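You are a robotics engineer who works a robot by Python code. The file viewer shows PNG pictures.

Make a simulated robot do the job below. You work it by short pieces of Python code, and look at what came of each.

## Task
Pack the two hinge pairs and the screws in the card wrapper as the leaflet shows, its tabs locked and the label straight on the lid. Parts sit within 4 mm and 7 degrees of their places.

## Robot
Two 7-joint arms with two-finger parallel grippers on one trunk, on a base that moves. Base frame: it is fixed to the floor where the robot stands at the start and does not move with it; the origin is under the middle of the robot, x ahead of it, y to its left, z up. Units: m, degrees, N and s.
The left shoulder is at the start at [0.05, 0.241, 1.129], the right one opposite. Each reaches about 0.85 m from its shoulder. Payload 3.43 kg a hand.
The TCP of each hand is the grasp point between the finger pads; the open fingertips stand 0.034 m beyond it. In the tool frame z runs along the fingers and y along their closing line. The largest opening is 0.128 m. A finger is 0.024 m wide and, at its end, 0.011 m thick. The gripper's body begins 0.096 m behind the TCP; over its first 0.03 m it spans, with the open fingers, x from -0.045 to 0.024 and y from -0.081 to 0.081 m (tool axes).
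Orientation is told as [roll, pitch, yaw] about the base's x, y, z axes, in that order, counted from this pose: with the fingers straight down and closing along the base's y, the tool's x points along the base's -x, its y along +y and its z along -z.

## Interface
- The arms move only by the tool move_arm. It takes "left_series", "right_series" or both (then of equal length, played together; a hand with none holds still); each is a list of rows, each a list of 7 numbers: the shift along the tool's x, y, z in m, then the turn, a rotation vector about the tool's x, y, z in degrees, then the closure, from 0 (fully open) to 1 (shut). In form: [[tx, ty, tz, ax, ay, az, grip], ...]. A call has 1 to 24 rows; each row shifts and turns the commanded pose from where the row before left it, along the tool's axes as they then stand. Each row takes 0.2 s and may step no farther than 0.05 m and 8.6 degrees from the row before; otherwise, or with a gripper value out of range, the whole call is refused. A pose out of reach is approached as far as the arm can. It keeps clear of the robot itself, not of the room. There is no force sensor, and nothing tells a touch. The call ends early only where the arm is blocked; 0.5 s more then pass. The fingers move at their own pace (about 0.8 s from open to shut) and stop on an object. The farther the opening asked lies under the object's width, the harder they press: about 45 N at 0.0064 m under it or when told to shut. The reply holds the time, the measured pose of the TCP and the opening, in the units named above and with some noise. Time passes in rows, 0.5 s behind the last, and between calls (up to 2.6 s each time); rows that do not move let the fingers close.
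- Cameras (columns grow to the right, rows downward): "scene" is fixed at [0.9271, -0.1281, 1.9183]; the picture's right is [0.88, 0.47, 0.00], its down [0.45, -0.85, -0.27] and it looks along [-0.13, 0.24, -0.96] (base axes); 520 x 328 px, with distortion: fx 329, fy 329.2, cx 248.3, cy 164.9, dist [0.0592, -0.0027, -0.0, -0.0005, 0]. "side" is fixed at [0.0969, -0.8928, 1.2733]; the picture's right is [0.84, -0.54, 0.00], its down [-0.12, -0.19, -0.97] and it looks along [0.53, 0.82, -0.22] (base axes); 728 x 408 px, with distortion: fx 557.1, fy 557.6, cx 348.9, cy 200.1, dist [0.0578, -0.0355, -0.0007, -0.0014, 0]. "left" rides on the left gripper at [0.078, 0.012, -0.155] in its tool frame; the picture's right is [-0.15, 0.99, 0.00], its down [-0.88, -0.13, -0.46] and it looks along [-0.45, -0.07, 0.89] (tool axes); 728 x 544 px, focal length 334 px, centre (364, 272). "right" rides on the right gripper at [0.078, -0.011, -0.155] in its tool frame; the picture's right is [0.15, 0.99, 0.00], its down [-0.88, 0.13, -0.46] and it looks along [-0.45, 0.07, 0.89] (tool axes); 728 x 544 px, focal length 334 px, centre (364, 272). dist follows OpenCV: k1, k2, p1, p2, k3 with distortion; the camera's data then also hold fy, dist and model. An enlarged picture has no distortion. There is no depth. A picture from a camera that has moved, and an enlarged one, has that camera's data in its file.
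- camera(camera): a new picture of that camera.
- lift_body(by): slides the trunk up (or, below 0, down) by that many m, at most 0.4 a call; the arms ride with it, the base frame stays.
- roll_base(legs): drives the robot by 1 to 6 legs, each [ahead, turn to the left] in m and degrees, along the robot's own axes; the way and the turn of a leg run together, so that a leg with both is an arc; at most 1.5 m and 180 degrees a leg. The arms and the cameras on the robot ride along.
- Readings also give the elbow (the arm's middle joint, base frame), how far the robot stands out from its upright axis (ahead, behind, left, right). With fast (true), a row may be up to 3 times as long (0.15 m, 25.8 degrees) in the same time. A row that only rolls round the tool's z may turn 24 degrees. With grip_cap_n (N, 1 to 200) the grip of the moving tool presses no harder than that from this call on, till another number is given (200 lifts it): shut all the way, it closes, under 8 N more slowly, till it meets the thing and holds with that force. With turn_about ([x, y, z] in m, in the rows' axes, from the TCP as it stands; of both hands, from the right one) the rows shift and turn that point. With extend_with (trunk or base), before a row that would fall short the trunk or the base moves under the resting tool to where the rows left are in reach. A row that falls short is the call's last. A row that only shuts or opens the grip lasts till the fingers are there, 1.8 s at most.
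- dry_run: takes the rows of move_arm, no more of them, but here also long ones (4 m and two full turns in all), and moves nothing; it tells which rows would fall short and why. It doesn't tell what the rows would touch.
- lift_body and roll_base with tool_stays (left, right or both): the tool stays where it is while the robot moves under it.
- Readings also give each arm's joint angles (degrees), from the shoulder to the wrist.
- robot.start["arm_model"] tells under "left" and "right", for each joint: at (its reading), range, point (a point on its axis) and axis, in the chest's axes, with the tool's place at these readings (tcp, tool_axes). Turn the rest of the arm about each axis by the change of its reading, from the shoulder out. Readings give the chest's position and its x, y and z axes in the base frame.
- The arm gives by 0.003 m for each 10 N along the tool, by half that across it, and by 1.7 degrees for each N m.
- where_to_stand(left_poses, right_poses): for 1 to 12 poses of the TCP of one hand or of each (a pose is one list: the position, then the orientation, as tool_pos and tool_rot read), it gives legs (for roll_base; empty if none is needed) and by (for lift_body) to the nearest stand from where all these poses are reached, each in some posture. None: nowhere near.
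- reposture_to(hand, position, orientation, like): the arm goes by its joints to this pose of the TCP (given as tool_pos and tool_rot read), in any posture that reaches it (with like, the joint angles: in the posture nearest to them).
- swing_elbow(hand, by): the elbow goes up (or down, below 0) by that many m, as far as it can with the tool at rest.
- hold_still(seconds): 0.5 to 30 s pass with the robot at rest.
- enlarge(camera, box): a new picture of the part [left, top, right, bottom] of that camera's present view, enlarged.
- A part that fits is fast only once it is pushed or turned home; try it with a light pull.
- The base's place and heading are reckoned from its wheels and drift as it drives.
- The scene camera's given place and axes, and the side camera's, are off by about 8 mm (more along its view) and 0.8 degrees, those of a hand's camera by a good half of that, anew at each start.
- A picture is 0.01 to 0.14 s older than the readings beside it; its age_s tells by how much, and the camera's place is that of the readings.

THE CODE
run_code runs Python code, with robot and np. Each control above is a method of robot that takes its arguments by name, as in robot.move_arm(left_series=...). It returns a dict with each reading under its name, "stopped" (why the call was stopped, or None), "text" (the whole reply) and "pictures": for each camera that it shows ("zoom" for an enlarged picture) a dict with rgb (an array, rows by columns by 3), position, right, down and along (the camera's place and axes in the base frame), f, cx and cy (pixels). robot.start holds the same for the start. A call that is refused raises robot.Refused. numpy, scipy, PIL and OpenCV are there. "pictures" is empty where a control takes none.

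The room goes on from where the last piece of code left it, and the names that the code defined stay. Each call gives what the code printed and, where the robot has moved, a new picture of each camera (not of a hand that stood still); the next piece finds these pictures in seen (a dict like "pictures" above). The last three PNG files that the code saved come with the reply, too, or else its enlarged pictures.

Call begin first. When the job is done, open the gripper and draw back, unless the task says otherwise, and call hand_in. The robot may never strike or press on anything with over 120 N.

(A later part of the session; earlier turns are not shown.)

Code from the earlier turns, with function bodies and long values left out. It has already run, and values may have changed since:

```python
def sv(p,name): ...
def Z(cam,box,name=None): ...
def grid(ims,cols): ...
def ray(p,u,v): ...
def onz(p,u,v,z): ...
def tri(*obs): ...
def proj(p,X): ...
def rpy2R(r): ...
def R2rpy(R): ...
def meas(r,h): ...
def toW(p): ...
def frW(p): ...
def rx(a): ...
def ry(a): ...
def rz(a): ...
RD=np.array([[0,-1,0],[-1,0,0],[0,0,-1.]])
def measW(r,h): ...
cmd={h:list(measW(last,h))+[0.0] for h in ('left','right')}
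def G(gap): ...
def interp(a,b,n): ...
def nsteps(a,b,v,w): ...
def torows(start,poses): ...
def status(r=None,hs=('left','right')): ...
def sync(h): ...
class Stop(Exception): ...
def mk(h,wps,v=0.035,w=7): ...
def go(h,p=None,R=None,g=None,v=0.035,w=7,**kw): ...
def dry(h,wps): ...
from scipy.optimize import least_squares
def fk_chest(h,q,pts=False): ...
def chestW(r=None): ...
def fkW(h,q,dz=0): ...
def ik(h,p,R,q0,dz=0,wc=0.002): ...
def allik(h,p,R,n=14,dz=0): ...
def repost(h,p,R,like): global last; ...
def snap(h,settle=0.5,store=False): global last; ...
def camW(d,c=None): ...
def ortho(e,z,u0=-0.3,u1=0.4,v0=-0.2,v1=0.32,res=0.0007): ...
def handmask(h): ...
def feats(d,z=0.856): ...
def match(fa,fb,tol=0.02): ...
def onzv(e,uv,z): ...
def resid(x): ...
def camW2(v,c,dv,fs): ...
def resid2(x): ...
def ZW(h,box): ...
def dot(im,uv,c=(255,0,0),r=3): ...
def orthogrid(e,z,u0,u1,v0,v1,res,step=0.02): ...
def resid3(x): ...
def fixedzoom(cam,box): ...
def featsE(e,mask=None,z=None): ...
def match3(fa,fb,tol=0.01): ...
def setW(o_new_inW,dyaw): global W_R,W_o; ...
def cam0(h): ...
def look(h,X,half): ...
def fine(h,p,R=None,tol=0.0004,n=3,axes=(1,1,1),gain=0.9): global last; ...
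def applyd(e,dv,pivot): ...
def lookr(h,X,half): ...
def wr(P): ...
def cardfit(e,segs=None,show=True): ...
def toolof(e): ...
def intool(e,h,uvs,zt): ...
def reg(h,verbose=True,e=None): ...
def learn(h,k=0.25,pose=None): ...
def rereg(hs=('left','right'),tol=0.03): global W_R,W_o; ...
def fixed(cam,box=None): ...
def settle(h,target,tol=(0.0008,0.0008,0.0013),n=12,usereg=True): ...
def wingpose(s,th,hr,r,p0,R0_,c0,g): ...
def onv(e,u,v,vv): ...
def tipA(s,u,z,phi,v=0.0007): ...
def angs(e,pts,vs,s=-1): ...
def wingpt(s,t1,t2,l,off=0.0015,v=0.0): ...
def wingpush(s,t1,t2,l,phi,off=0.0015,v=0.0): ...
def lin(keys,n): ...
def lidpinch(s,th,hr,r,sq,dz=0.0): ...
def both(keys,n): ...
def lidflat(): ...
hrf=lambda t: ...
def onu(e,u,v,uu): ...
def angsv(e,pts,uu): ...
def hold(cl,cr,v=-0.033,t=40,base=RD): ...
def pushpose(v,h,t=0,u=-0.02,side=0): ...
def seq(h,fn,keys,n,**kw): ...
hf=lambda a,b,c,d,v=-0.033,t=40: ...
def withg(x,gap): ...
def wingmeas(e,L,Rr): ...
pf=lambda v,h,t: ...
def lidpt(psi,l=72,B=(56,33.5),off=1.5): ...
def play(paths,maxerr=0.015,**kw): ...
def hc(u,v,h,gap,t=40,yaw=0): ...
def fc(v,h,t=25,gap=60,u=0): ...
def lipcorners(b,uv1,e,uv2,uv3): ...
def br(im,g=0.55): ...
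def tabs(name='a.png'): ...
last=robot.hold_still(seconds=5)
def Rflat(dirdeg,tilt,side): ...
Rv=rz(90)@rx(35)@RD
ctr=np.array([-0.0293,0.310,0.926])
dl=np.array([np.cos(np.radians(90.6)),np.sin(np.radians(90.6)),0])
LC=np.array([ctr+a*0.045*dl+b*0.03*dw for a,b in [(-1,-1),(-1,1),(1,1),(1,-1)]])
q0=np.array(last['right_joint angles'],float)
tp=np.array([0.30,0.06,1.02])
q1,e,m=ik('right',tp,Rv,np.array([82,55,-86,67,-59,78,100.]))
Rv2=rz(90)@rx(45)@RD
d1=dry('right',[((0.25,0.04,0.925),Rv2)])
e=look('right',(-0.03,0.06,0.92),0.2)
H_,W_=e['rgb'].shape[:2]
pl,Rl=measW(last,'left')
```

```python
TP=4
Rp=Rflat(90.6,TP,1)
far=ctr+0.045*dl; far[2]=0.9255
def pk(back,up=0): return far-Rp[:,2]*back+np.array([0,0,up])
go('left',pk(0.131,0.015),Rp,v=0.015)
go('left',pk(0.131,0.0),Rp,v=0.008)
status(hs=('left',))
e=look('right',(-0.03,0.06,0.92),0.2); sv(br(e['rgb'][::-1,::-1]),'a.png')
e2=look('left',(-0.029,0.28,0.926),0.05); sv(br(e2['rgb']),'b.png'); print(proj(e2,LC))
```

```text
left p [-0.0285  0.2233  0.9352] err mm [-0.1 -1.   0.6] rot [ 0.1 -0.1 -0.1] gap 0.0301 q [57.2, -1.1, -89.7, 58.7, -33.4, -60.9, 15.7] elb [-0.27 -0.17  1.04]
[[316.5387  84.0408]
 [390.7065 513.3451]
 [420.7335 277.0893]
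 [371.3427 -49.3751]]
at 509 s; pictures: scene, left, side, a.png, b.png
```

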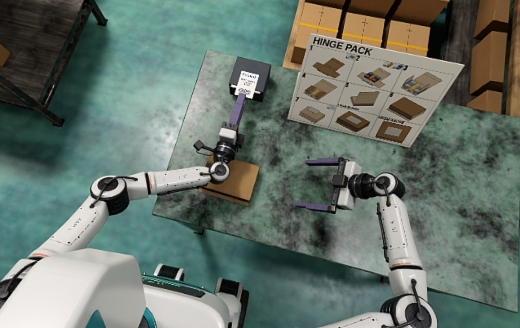

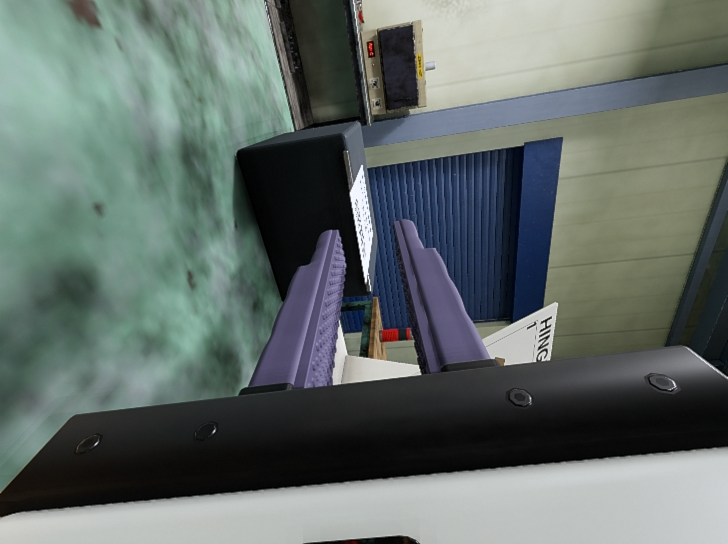

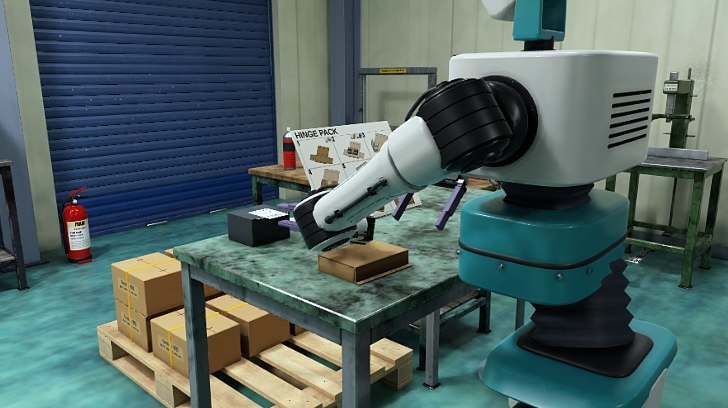

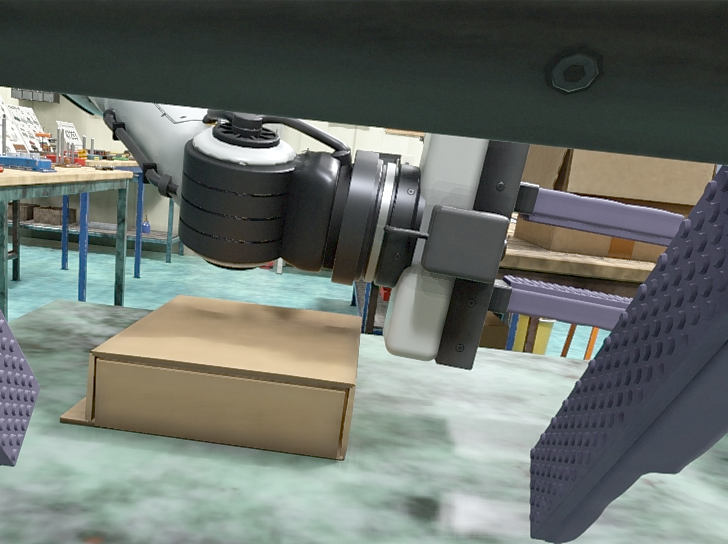

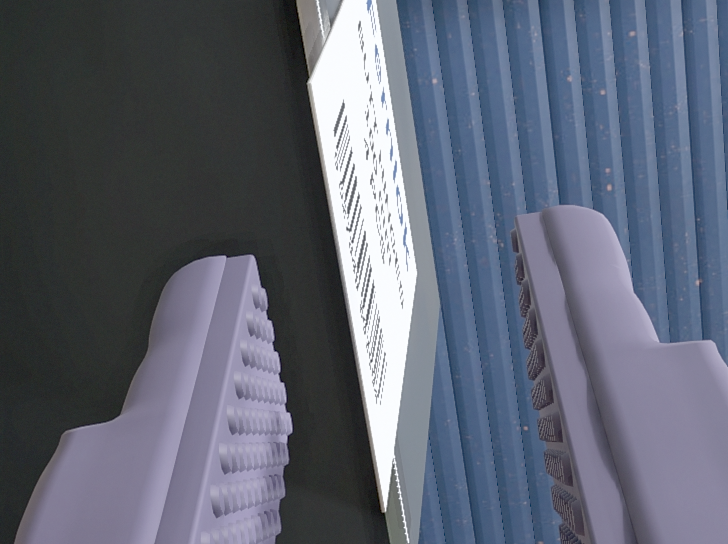

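```python
go('left',pk(0.1065,-0.001),Rp,v=0.006)
status(hs=('left',))
pl,Rl=measW(last,'left'); print('tip',pl+Rl[:,2]*0.034)
e2=look('left',(-0.029,0.285,0.926),0.06); sv(br(e2['rgb']),'b.png'); print(proj(e2,LC))
e3=fixed('side',[222,190,308,250]); sv(br(e3['rgb']),'c.png')
e4=fixed('scene',[215,55,285,125]); sv(br(e4['rgb']),'a.png')
```

```text
left p [-0.0294  0.2494  0.933 ] err mm [-0.8  0.6  1.1] rot [ 0.1 -0.2 -0.1] gap 0.0301 q [58.3, -5.0, -89.2, 48.8, -34.4, -55.4, 18.8] elb [-0.25 -0.16  1.05]
tip [-0.0297  0.2833  0.9307]
[[319.5393 126.9835]
 [382.6732 489.1169]
 [405.3045 274.5941]
 [364.8506   5.2652]]
at 511 s; pictures: scene, left, side, b.png, c.png, a.png
```

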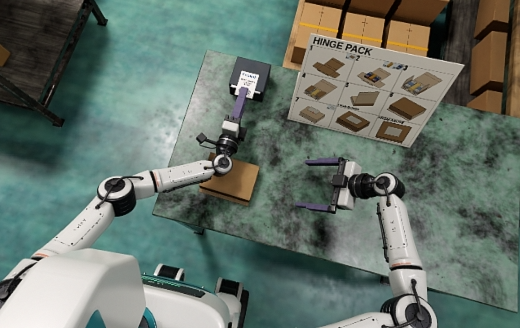

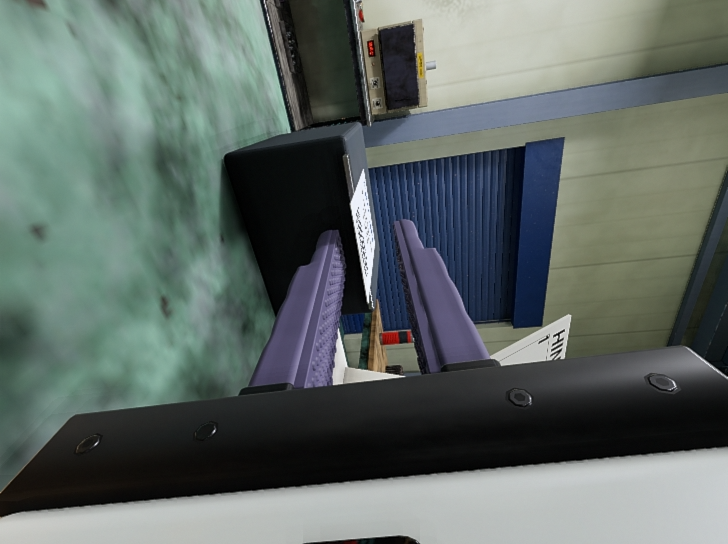

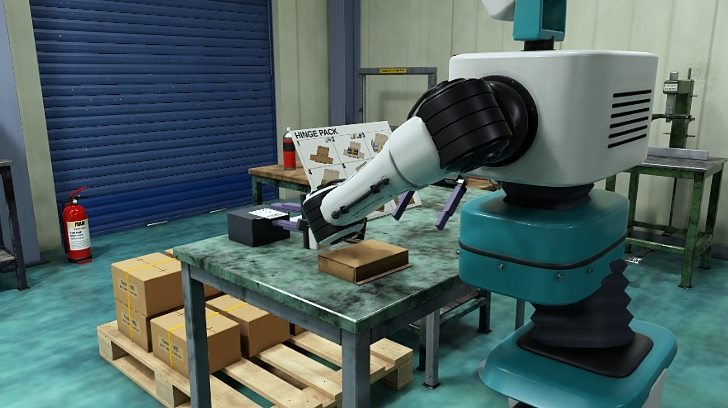

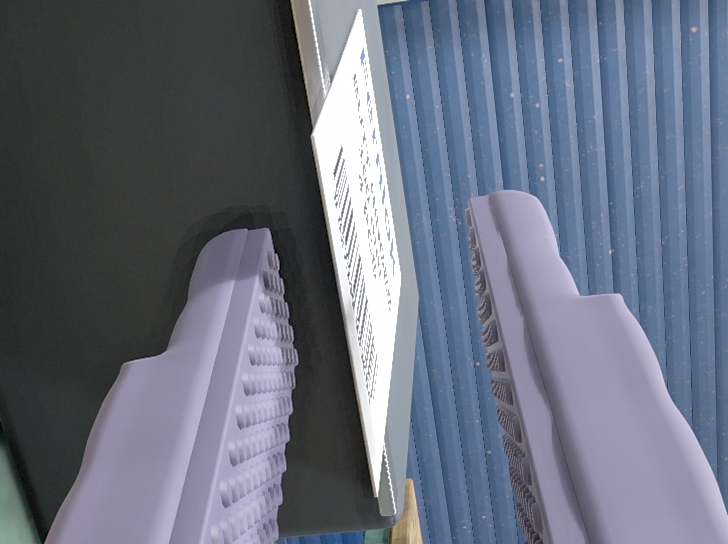

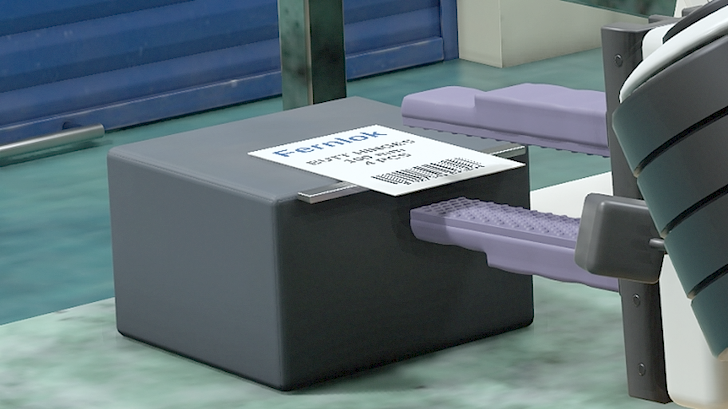

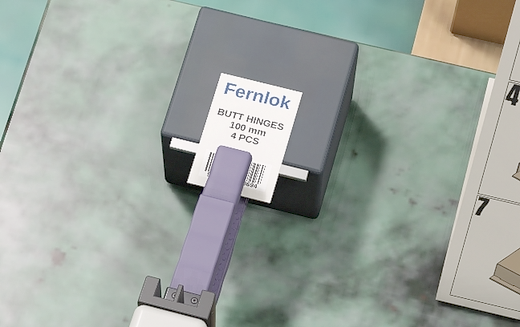

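```python
go('left',pk(0.1065,-0.0025),Rp,v=0.006)
p,R,g=cmd['left']
play({'left':[(p,R,G(x/1000)) for x in (26,22,18,14,10,7,7)]})
status(hs=('left',))
pl,Rl=measW(last,'left'); print('tip',pl+Rl[:,2]*0.034)
e2=look('left',(-0.029,0.285,0.926),0.06); sv(br(e2['rgb']),'b.png'); print(proj(e2,LC))
e3=fixed('side',[222,190,308,250]); sv(br(e3['rgb']),'c.png')
```

```text
left p [-0.0284  0.2492  0.9303] err mm [ 0.2  0.5 -0.1] rot [ 0.1 -0.1 -0.1] gap 0.0131 q [58.2, -5.0, -89.2, 48.6, -34.5, -55.3, 18.9] elb [-0.25 -0.16  1.05]
tip [-0.0287  0.2832  0.928 ]
[[321.0442 131.6743]
 [383.8876 490.4014]
 [405.9626 273.8304]
 [365.5449   6.3824]]
at 514 s; pictures: scene, left, side, b.png, c.png
```

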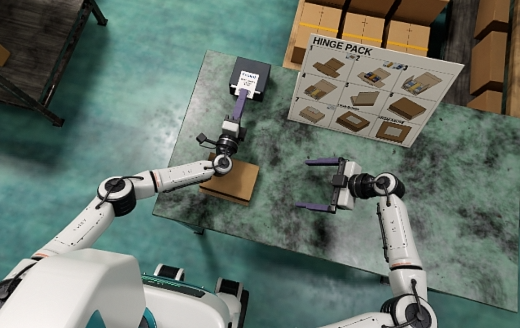

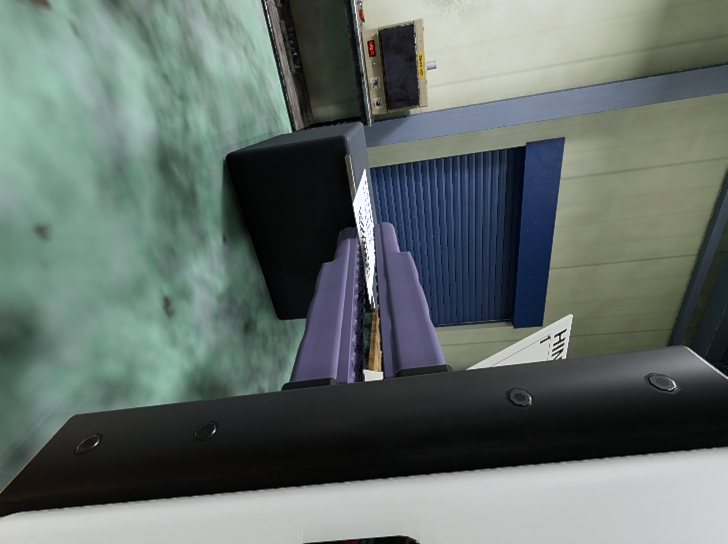

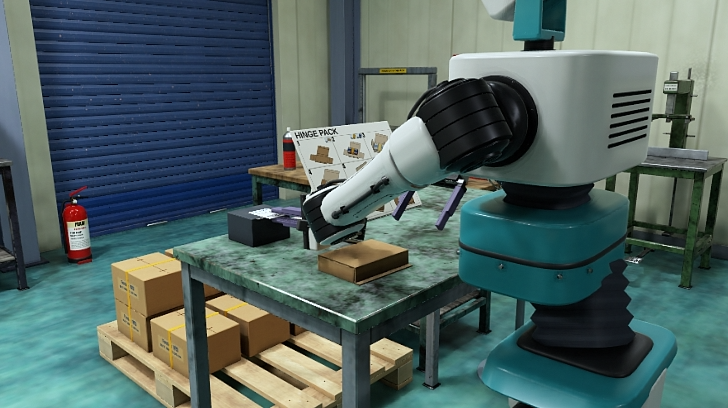

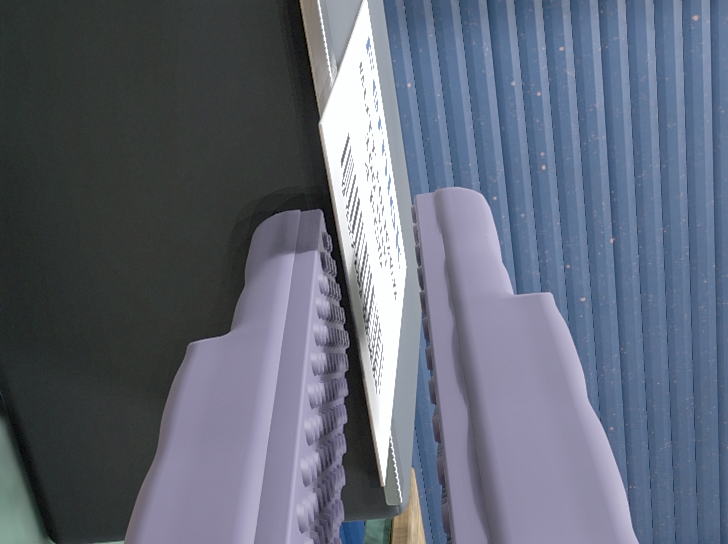

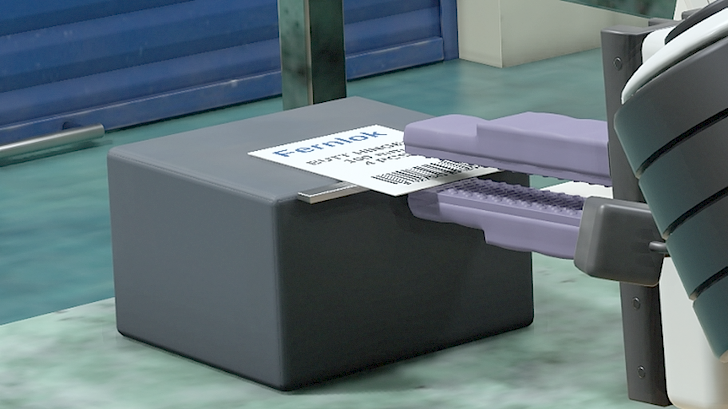

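```python
p,R,g=cmd['left']
play({'left':[(p,R,G(0.007))]*3},grip_cap_n=20); print(last['left_finger_gap'])
play({'left':[(p,R,G(0.003))]*3}); print(last['left_finger_gap'])
play({'left':[(p,R,1.0)]*5}); print(last['left_finger_gap'])
status(hs=('left',))
e2=look('left',(-0.029,0.285,0.926),0.06); sv(br(e2['rgb']),'b.png'); print(proj(e2,LC))
e3=fixed('side',[222,190,308,250]); sv(br(e3['rgb']),'c.png')
```

```text
0.0074
0.0042
0.0
left p [-0.0286  0.2492  0.9306] err mm [0.1 0.4 0.2] rot [ 0.3 -0.1 -0. ] gap 0.0 q [58.1, -5.1, -89.3, 48.4, -34.9, -55.3, 19.3] elb [-0.25 -0.17  1.05]
[[321.2783 131.8209]
 [384.4554 491.9694]
 [404.7063 274.8553]
 [363.9597   6.6058]]
at 518 s; pictures: scene, left, side, b.png, c.png
```

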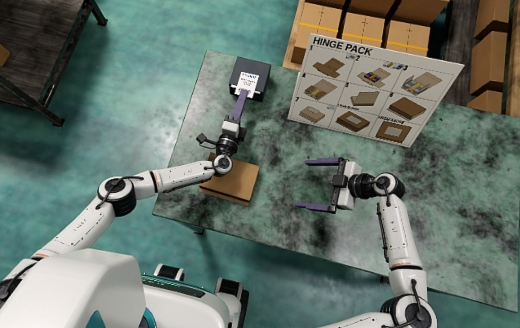

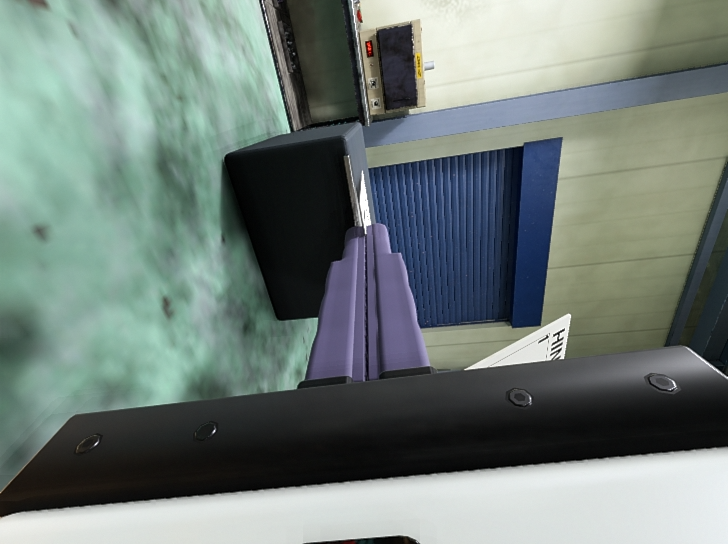

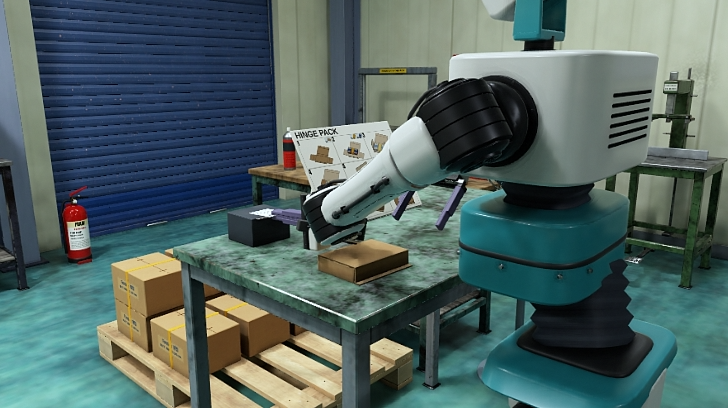

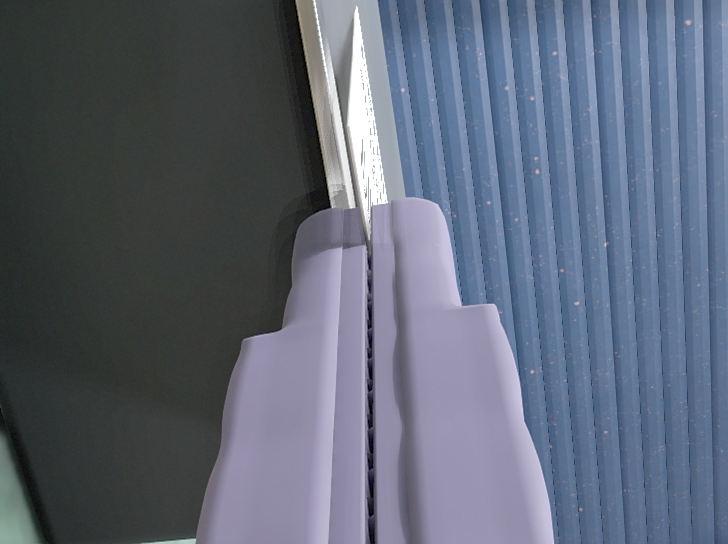

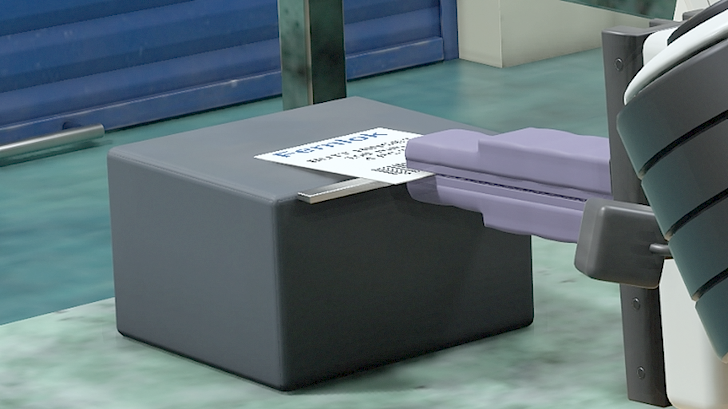

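```python
p0=cmd['left'][0].copy()
go('left',p0+[0,-0.003,0.012],v=0.003)
status(hs=('left',))
e2=look('left',(-0.029,0.285,0.935),0.06); sv(br(e2['rgb']),'b.png')
e3=fixed('side',[222,190,308,250]); sv(br(e3['rgb']),'c.png')
```

```text
left p [-0.0289  0.2448  0.9435] err mm [-0.2 -1.   1.1] rot [ 0.  -0.1 -0. ] gap 0.0 q [58.7, -3.4, -88.3, 52.9, -33.1, -57.0, 16.0] elb [-0.26 -0.16  1.05]
at 520 s; pictures: scene, left, side, b.png, c.png
```

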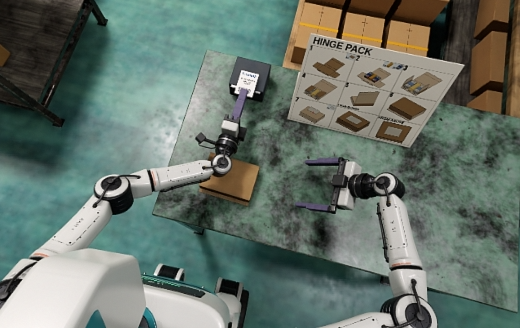

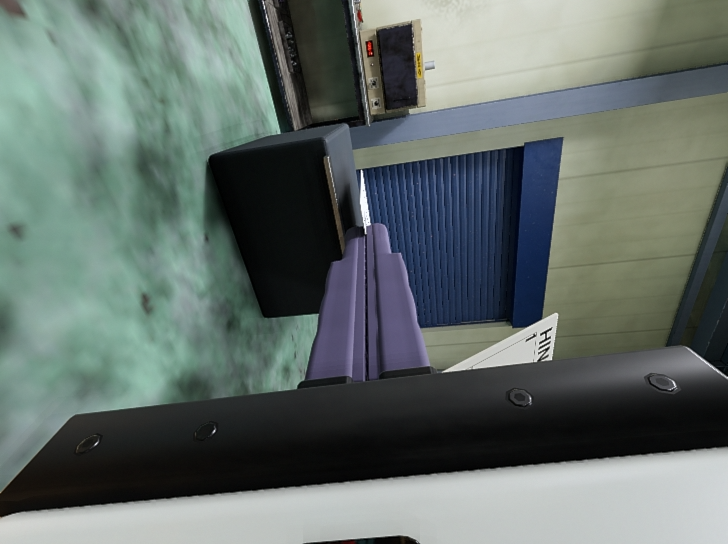

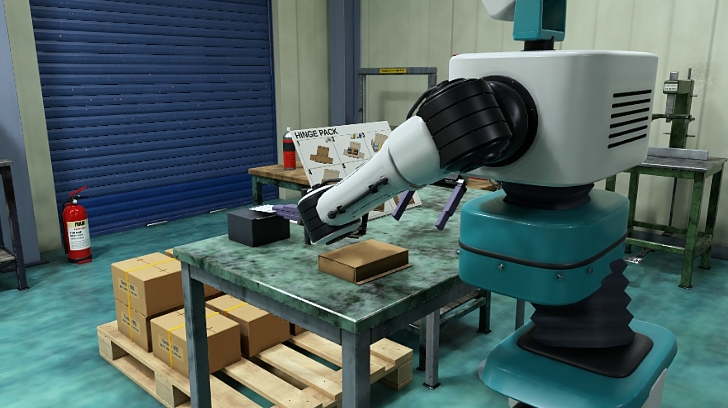

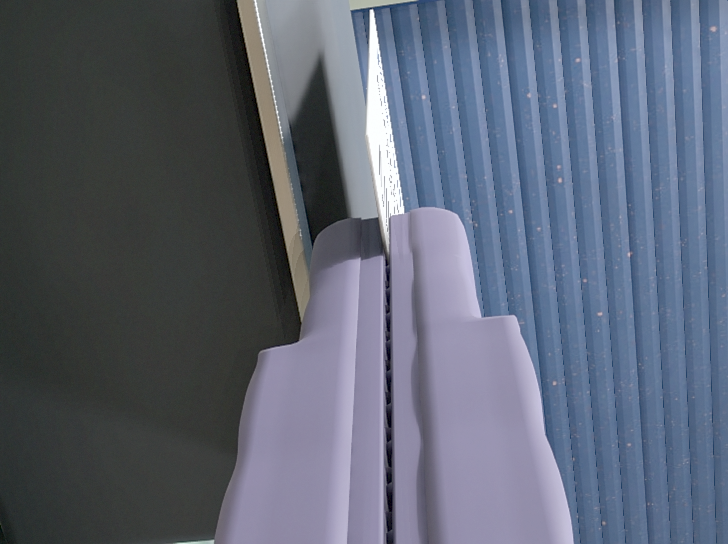

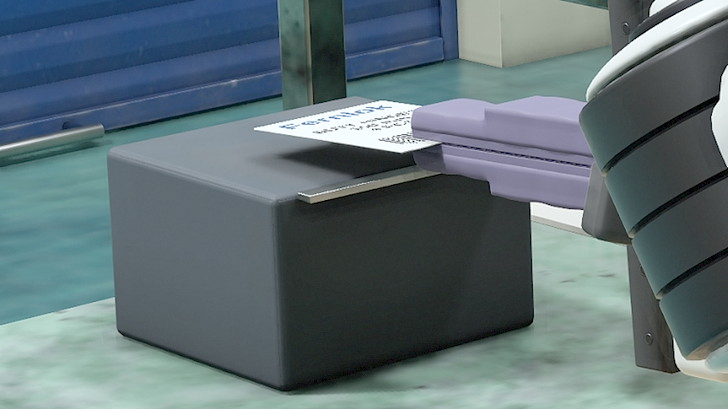

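```python
go('left',(-0.029,0.235,0.975),v=0.012)
go('left',(-0.05,0.16,1.02),v=0.02)
status(hs=('left',))
Rq=Rflat(-1,14,1)
q0=np.array(last['left_joint angles'],float)
tp=np.array([-0.07,0.004,1.0])
q1,e,m=ik('left',tp,Rq,np.array([59,41,-73,90,-38,49,7.])); print(q1,e,m)
for s in np.linspace(0,1,7):
    a,T,P=fkW('left',q0+(q1-q0)*s)
    print(round(s,2),np.round(a,3),'labelend',np.round(a+T[:,2]*0.106,3),'elb',np.round(P[3],2),'wr',np.round(P[5],2),'y',np.round(T[:,1],2))
```

```text
left p [-0.05    0.1615  1.0191] err mm [ 0.   1.5 -0.9] rot [-0.1 -0.1 -0. ] gap 0.0 q [59.7, 11.2, -85.8, 90.9, -25.9, -76.0, 0.7] elb [-0.33 -0.17  1.05]
[ 52.5001  39.4853 -62.6477  88.6345 -45.9043  53.8622  11.1997] 7.113290332418624e-07 55.36546487691854
0.0 [-0.05  0.16  1.02] labelend [-0.051  0.266  1.013] elb [-0.33 -0.17  1.05] wr [-0.05 -0.07  1.04] y [-0.    0.07  1.  ]
0.17 [-0.024  0.176  1.032] labelend [0.003 0.278 1.029] elb [-0.36 -0.17  1.05] wr [-0.08 -0.05  1.04] y [-0.03  0.03  1.  ]
0.33 [-0.005  0.171  1.041] labelend [0.049 0.263 1.042] elb [-0.38 -0.18  1.05] wr [-0.12 -0.03  1.04] y [-0.04  0.01  1.  ]
0.5 [0.004 0.148 1.044] labelend [0.08  0.222 1.045] elb [-0.41 -0.2   1.05] wr [-0.17 -0.02  1.04] y [-0.01 -0.    1.  ]
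0.67 [-0.002  0.11   1.037] labelend [0.09  0.161 1.033] elb [-0.43 -0.21  1.05] wr [-0.21 -0.    1.04] y [ 0.04 -0.01  1.  ]
0.83 [-0.026  0.06   1.021] labelend [0.076 0.086 1.008] elb [-0.45 -0.22  1.06] wr [-0.25  0.    1.05] y [ 0.13 -0.01  0.99]
1.0 [-0.07   0.004  1.   ] labelend [0.033 0.002 0.974] elb [-0.47 -0.24  1.06] wr [-0.3   0.01  1.06] y [ 0.24 -0.    0.97]
at 522 s; pictures: scene, left, side
```

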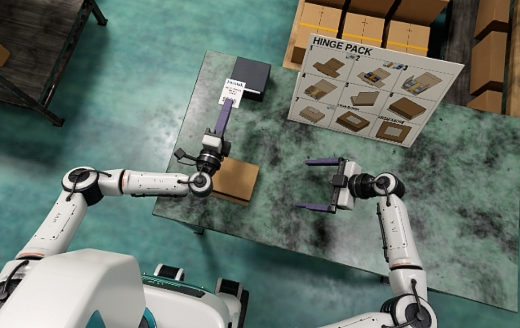

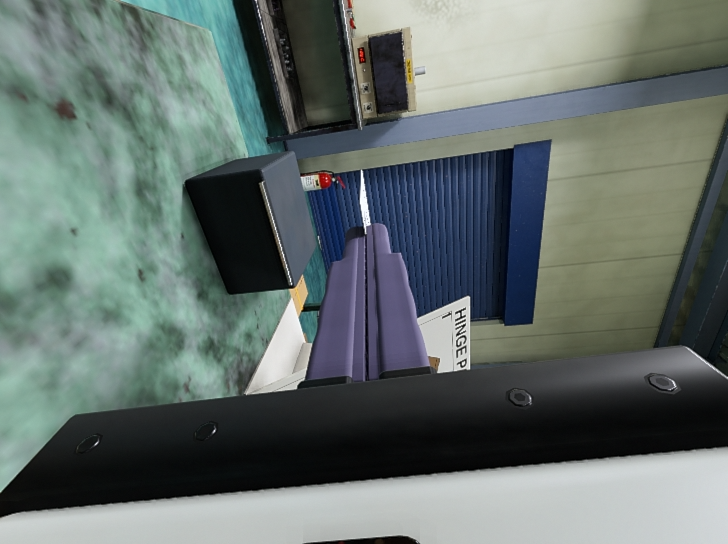

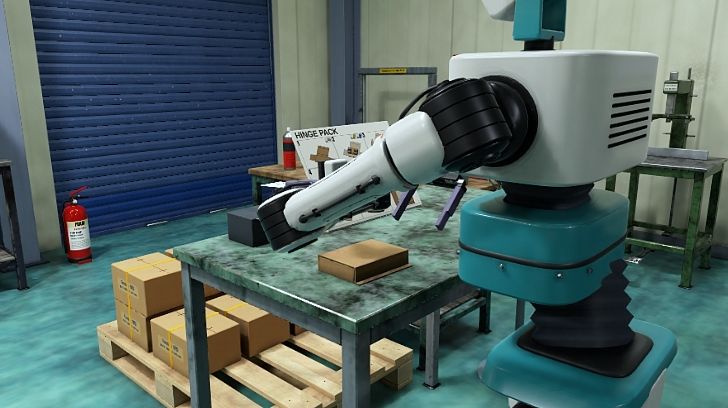

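```python
tp=np.array([-0.15,0.004,0.99])
q1,e,m=ik('left',tp,Rq,q1); print(q1,e,m)
try: repost('left',tp,Rq,q1)
except robot.Refused as ex: print('refused',ex)
Rv3=rz(90)@rx(-5)@RD
print(dry('right',[((0.10,0.003,1.0),Rv3)]))
```

```text
[ 53.0559  47.9841 -64.287   84.5523 -36.4148  61.8833   1.3738] 7.12095484314486e-06 53.11667960446683
None
left p [-0.1512  0.0045  0.9909] err mm [-1.2  0.5  0.9] rot [0.1 0.2 0.3] gap 0.0 q [53.1, 48.4, -64.5, 85.2, -36.3, 61.3, 1.4] elb [-0.5  -0.27  1.08]
every row is in reach
at 526 s; pictures: scene, left, side
```

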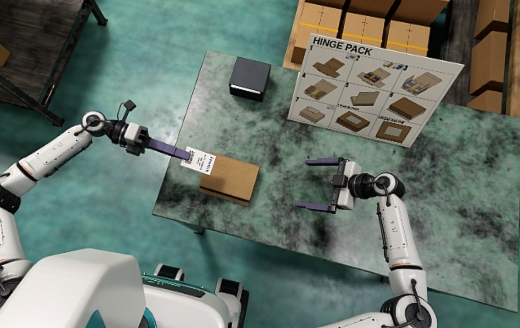

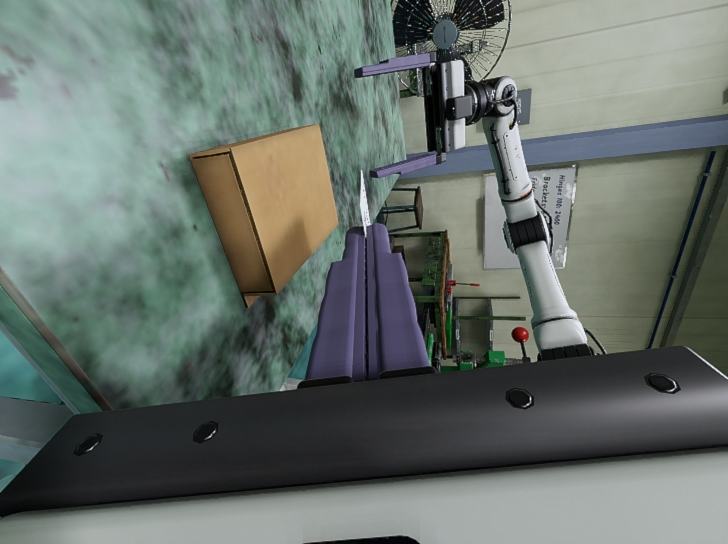

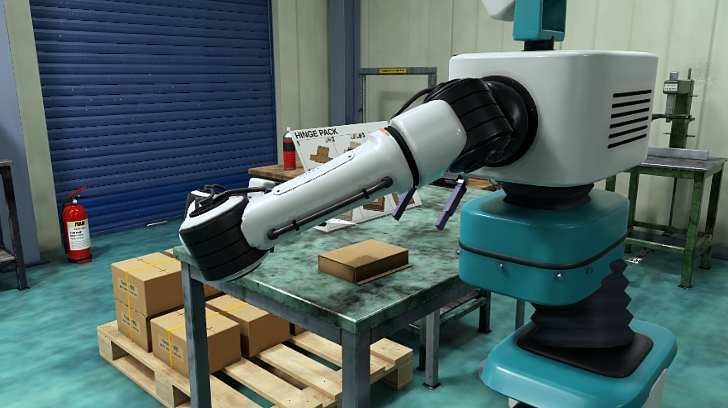

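```python
Rv3=rz(90)@RD
d1=dry('right',[((0.16,0.01,0.98),rz(90)@rx(20)@RD),((0.06,0.003,0.985),Rv3)]); print(d1)
if 'every row' in d1: play({'right':mk('right',[((0.16,0.01,0.98),rz(90)@rx(20)@RD),((0.06,0.003,0.985),Rv3)],v=0.03)})
status(hs=('right',))
pr,Rr=reg('right')
e=lookr('right',(0.0,0.003,0.887),0.125); sv(br(e['rgb']),'a.png')
im=orthogrid(e,0.887,-0.10,0.10,-0.075,0.075,0.00025); sv(br(im),'b.png')
```

```text
every row is in reach
right p [0.0613 0.0031 0.9841] err mm [ 1.3  0.1 -0.9] rot [-0.1 -0.   0.1] gap 0.1274 q [98.9, 31.4, -99.3, 98.4, -83.1, 84.4, 159.4] elb [ 0.33 -0.12  1.25]
right reg n 2081 true-read [-2.6 -1.3 -0.1] true [0.0584 0.001  0.9848] true-cmd [-1.6 -2.  -0.2] [-0.09 -0.04  0.14] pic-last [-0.4 -0.8  0.8]
at 528 s; pictures: scene, right, side, a.png, b.png
```

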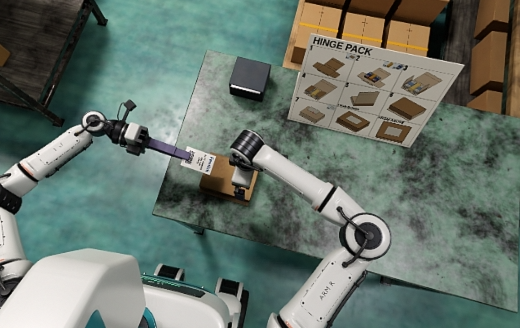

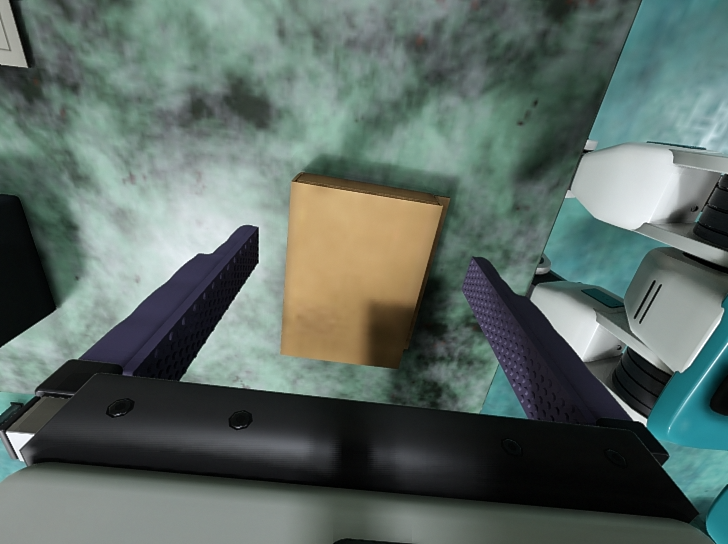

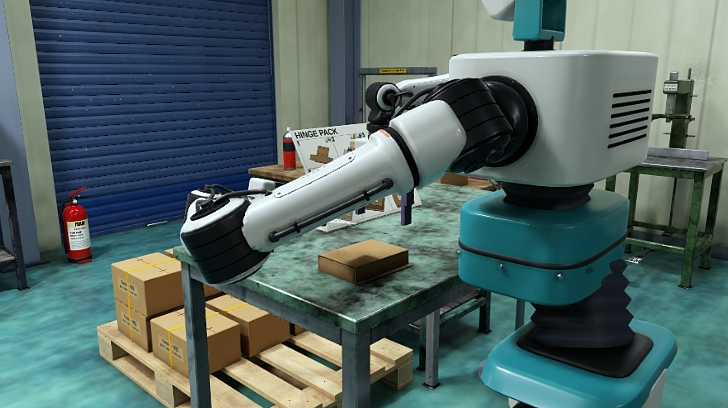

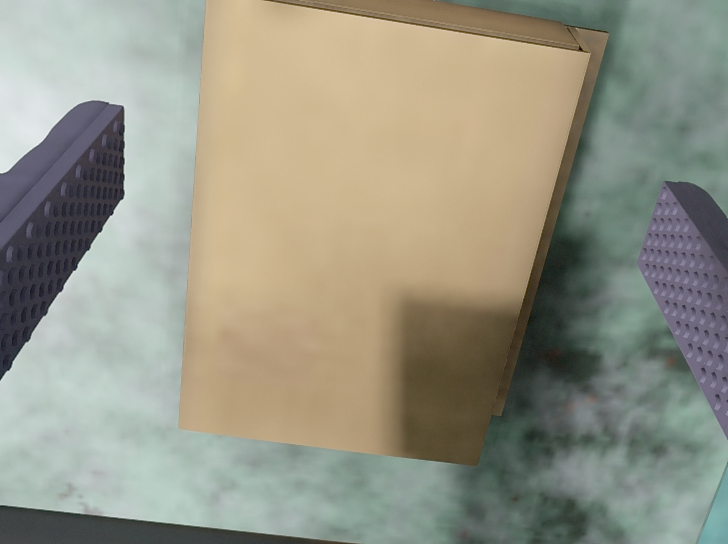

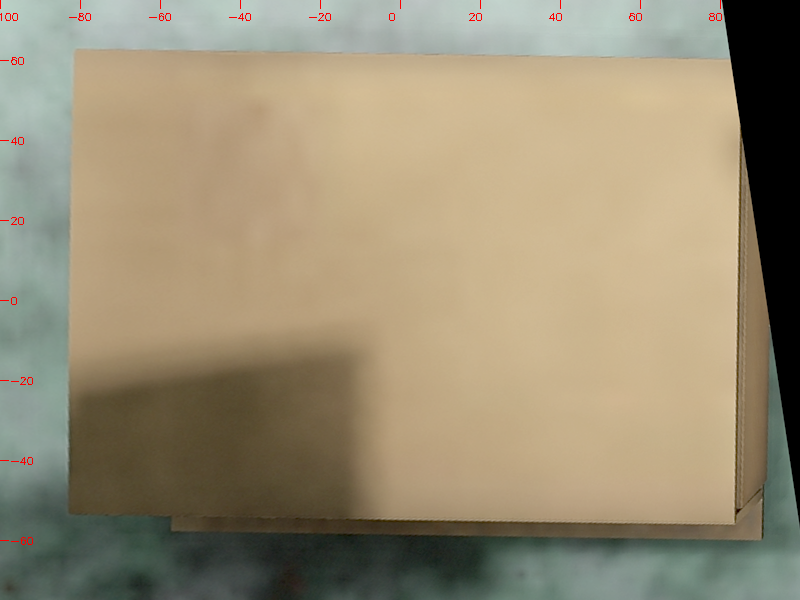

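```python
LID=np.array([0.00125,0.0034,0.887]); LA=-0.93
du=np.array([np.cos(np.radians(LA)),np.sin(np.radians(LA)),0]); dv=np.array([-du[1],du[0],0])
FE=LID+0.045*du
Rq=Rflat(LA,14,1)
def lp(h,off=(0,0)): return FE+[off[0],off[1],h]-Rq[:,2]*0.106
go('left',(-0.12,0.005,0.95),Rq,v=0.015)
go('left',lp(0.012),Rq,v=0.012)
status(hs=('left',))
pr,Rr=reg('right')
er=lookr('right',(0.01,0.003,0.90),0.085); sv(br(er['rgb']),'a.png')
pl,Rl=reg('left')
el=lookr('left',(0.0,0.003,0.90),0.075); sv(br(el['rgb']),'b.png')
es=fixed('side',[305,225,395,285]); sv(br(es['rgb']),'c.png')
LT=np.array([[0.03,0,0.016],[-0.03,0,0.016],[-0.03,0,0.106],[0.03,0,0.106]])
X=pl+LT@Rl.T; print(X); print(proj(er,X)); print(proj(el,X)); print(proj(es,X))
```

```text
left p [-0.0553  0.005   0.9247] err mm [1.3 0.7 0.1] rot [0.2 0.2 0.1] gap 0.0 q [48.6, 34.8, -67.5, 80.0, -43.1, 52.4, -0.5] elb [-0.45 -0.24  1.04]
right reg n 1993 true-read [-2.1 -1.5 -0.1] true [0.0586 0.0005 0.985 ] true-cmd [-1.4 -2.5  0. ] [-0.07  0.    0.08] pic-last [-0.5 -0.8  0.8]
left reg n 838 true-read [ 2.  -0.5  0.2] true [-0.0544  0.0052  0.9246] true-cmd [ 2.2  0.9 -0.1] [-0.    0.1   0.11] pic-last [-1.1  0.7 -0.3]
[[-0.0384  0.035   0.9207]
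 [-0.0393 -0.025   0.9207]
 [ 0.048  -0.0262  0.8987]
 [ 0.0489  0.0337  0.8987]]
[[191.8365 467.3796]
 [445.1356 499.7058]
 [512.0247 127.4555]
 [240.7673  86.5751]]
[[382.8656 169.0371]
 [437.0374 495.2912]
 [426.6036 307.0817]
 [388.8411  66.0714]]
[[300.8187  88.1462]
 [432.7464 127.5251]
 [621.8594 134.8836]
 [490.2538  97.2143]]
at 531 s; pictures: scene, left, side, a.png, b.png, c.png
```

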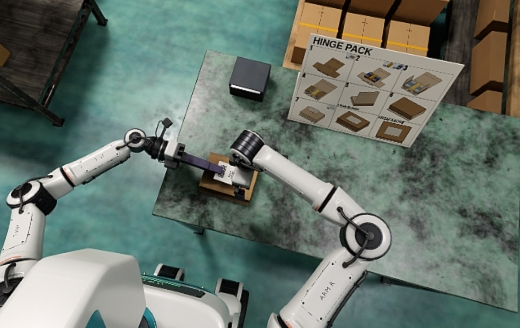

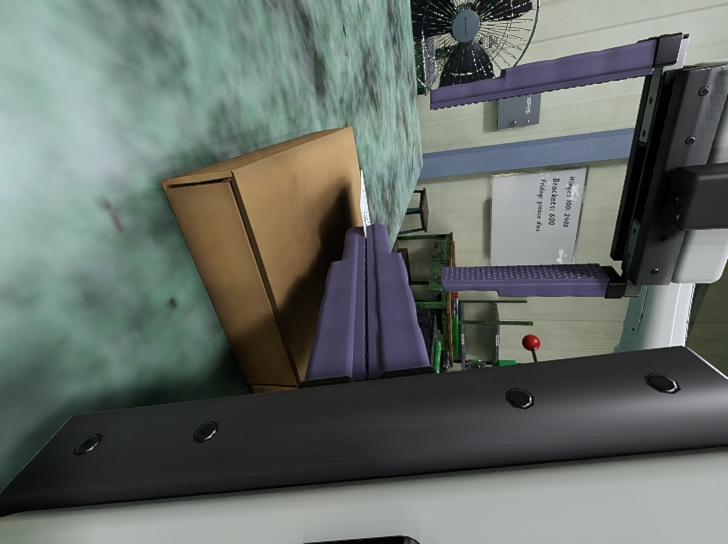

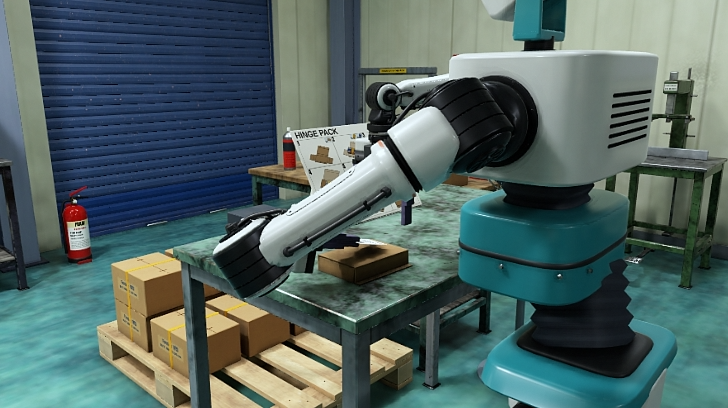

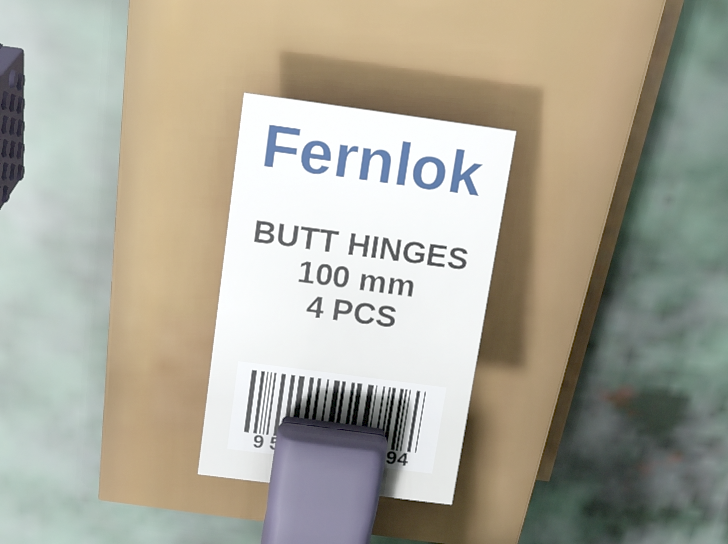

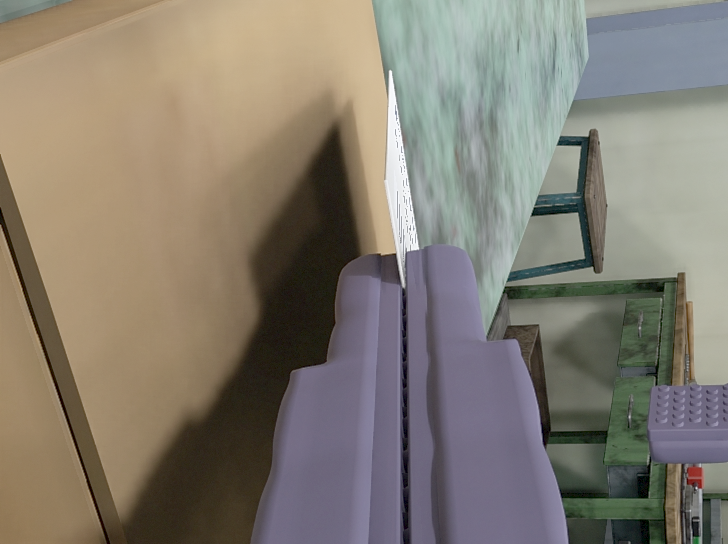

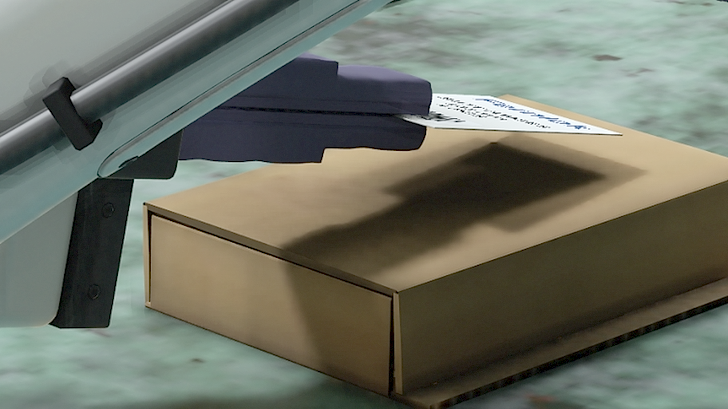

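```python
LB=np.array([[-0.09,0.03,0],[-0.09,-0.03,0],[0,-0.03,0],[0,0.03,0]])
def labfit(obs,x0=None):
    def pts(x): return x[:3]+LB@(rz(x[3])@ry(x[4])@rx(x[5])).T
    def f(x):
        X=pts(x); r=[]
        for e,i,uv,w in obs: r+=list((proj(e,X[i])[0]-uv)*w)
        return np.r_[r,(x[5])*0.5]
    s=least_squares(f,x0 if x0 is not None else np.r_[FE+[0,0,0.012],LA,14,0],x_scale=[1e-3]*3+[1]*3)
    print('far edge',np.round(s.x[:3]*1000,1),'minus target',np.round((s.x[:3]-FE)*1000,1),'yaw,tilt,roll',np.round(s.x[3:],2),'res',np.round(s.fun,1))
    return s.x
x=labfit([(er,0,(198,474),1),(er,1,(452,505),1),(er,2,(517,131),1),(er,3,(244,92),1),(el,0,(386,180),.7),(el,3,(390,69),.7),(es,2,(622,135),.5),(es,3,(490,96),.5)])
```

```text
far edge [ 47.7   2.9 899.4] minus target [ 1.4  0.2 12.4] yaw,tilt,roll [-0.34 14.22 -0.34] res [-0.1 -0.7 -0.3 -0.4 -1.2  0.3  0.1  0.3  0.6  0.5  0.2  1.2  0.5 -0.8  0.   0.5 -0.2]
at 531 s; pictures: none, as the robot has not moved
```

```python
Rq=Rflat(LA-0.45,14,1)
go('left',lp(0.004,(-0.0005,0.0003)),Rq,v=0.004)
Rpin=rz(90+LA)@rx(25)@RD
def pin(u,h,gap=24,v=0,R=None):
    R=Rpin if R is None else R
    return (LID+du*u/1000+dv*v/1000+[0,0,h/1000]-R@np.array([0.012,0,0.034]),R,G(gap/1000))
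d1=dry('right',[pin(55,45,100)[:2],pin(40,5)[:2]]); print(d1)
play({'right':mk('right',[pin(55,45,100)],v=0.012,w=4)})
status()
pr,Rr=reg('right')
er=lookr('right',(0.01,0.003,0.895),0.085); sv(br(er['rgb']),'a.png')
pl,Rl=reg('left')
el=lookr('left',(0.0,0.003,0.895),0.075); sv(br(el['rgb']),'b.png')
es=fixed('side',[305,225,395,285]); sv(br(es['rgb']),'c.png')
```

```text
every row is in reach
left p [-0.0559  0.0052  0.9171] err mm [ 1.1 -0.2  0.5] rot [ 0.1 -0.   0.1] gap 0.0 q [48.3, 34.0, -67.4, 78.2, -42.9, 53.6, -1.8] elb [-0.45 -0.23  1.04]
right p [0.0599 0.0018 0.9681] err mm [ 0.2 -0.6  0.2] rot [ 0.2 -0.  -0.1] gap 0.0995 q [88.3, 48.4, -92.7, 104.9, -79.2, 64.8, 147.7] elb [ 0.41 -0.16  1.2 ]
right reg n 706 true-read [-0.3 -0.4  1.2] true [0.0589 0.0005 0.9688] true-cmd [-0.9 -1.9  0.9] [ 0.2   0.03 -0.07] pic-last [-0.7 -0.9 -0.5]
left reg n 681 true-read [ 1.9 -0.7  0. ] true [-0.0556  0.006   0.9173] true-cmd [1.5 0.6 0.7] [-0.04  0.11  0.03] pic-last [-1.6  1.4  0.2]
at 533 s; pictures: scene, right, left, side, a.png, b.png, c.png
```

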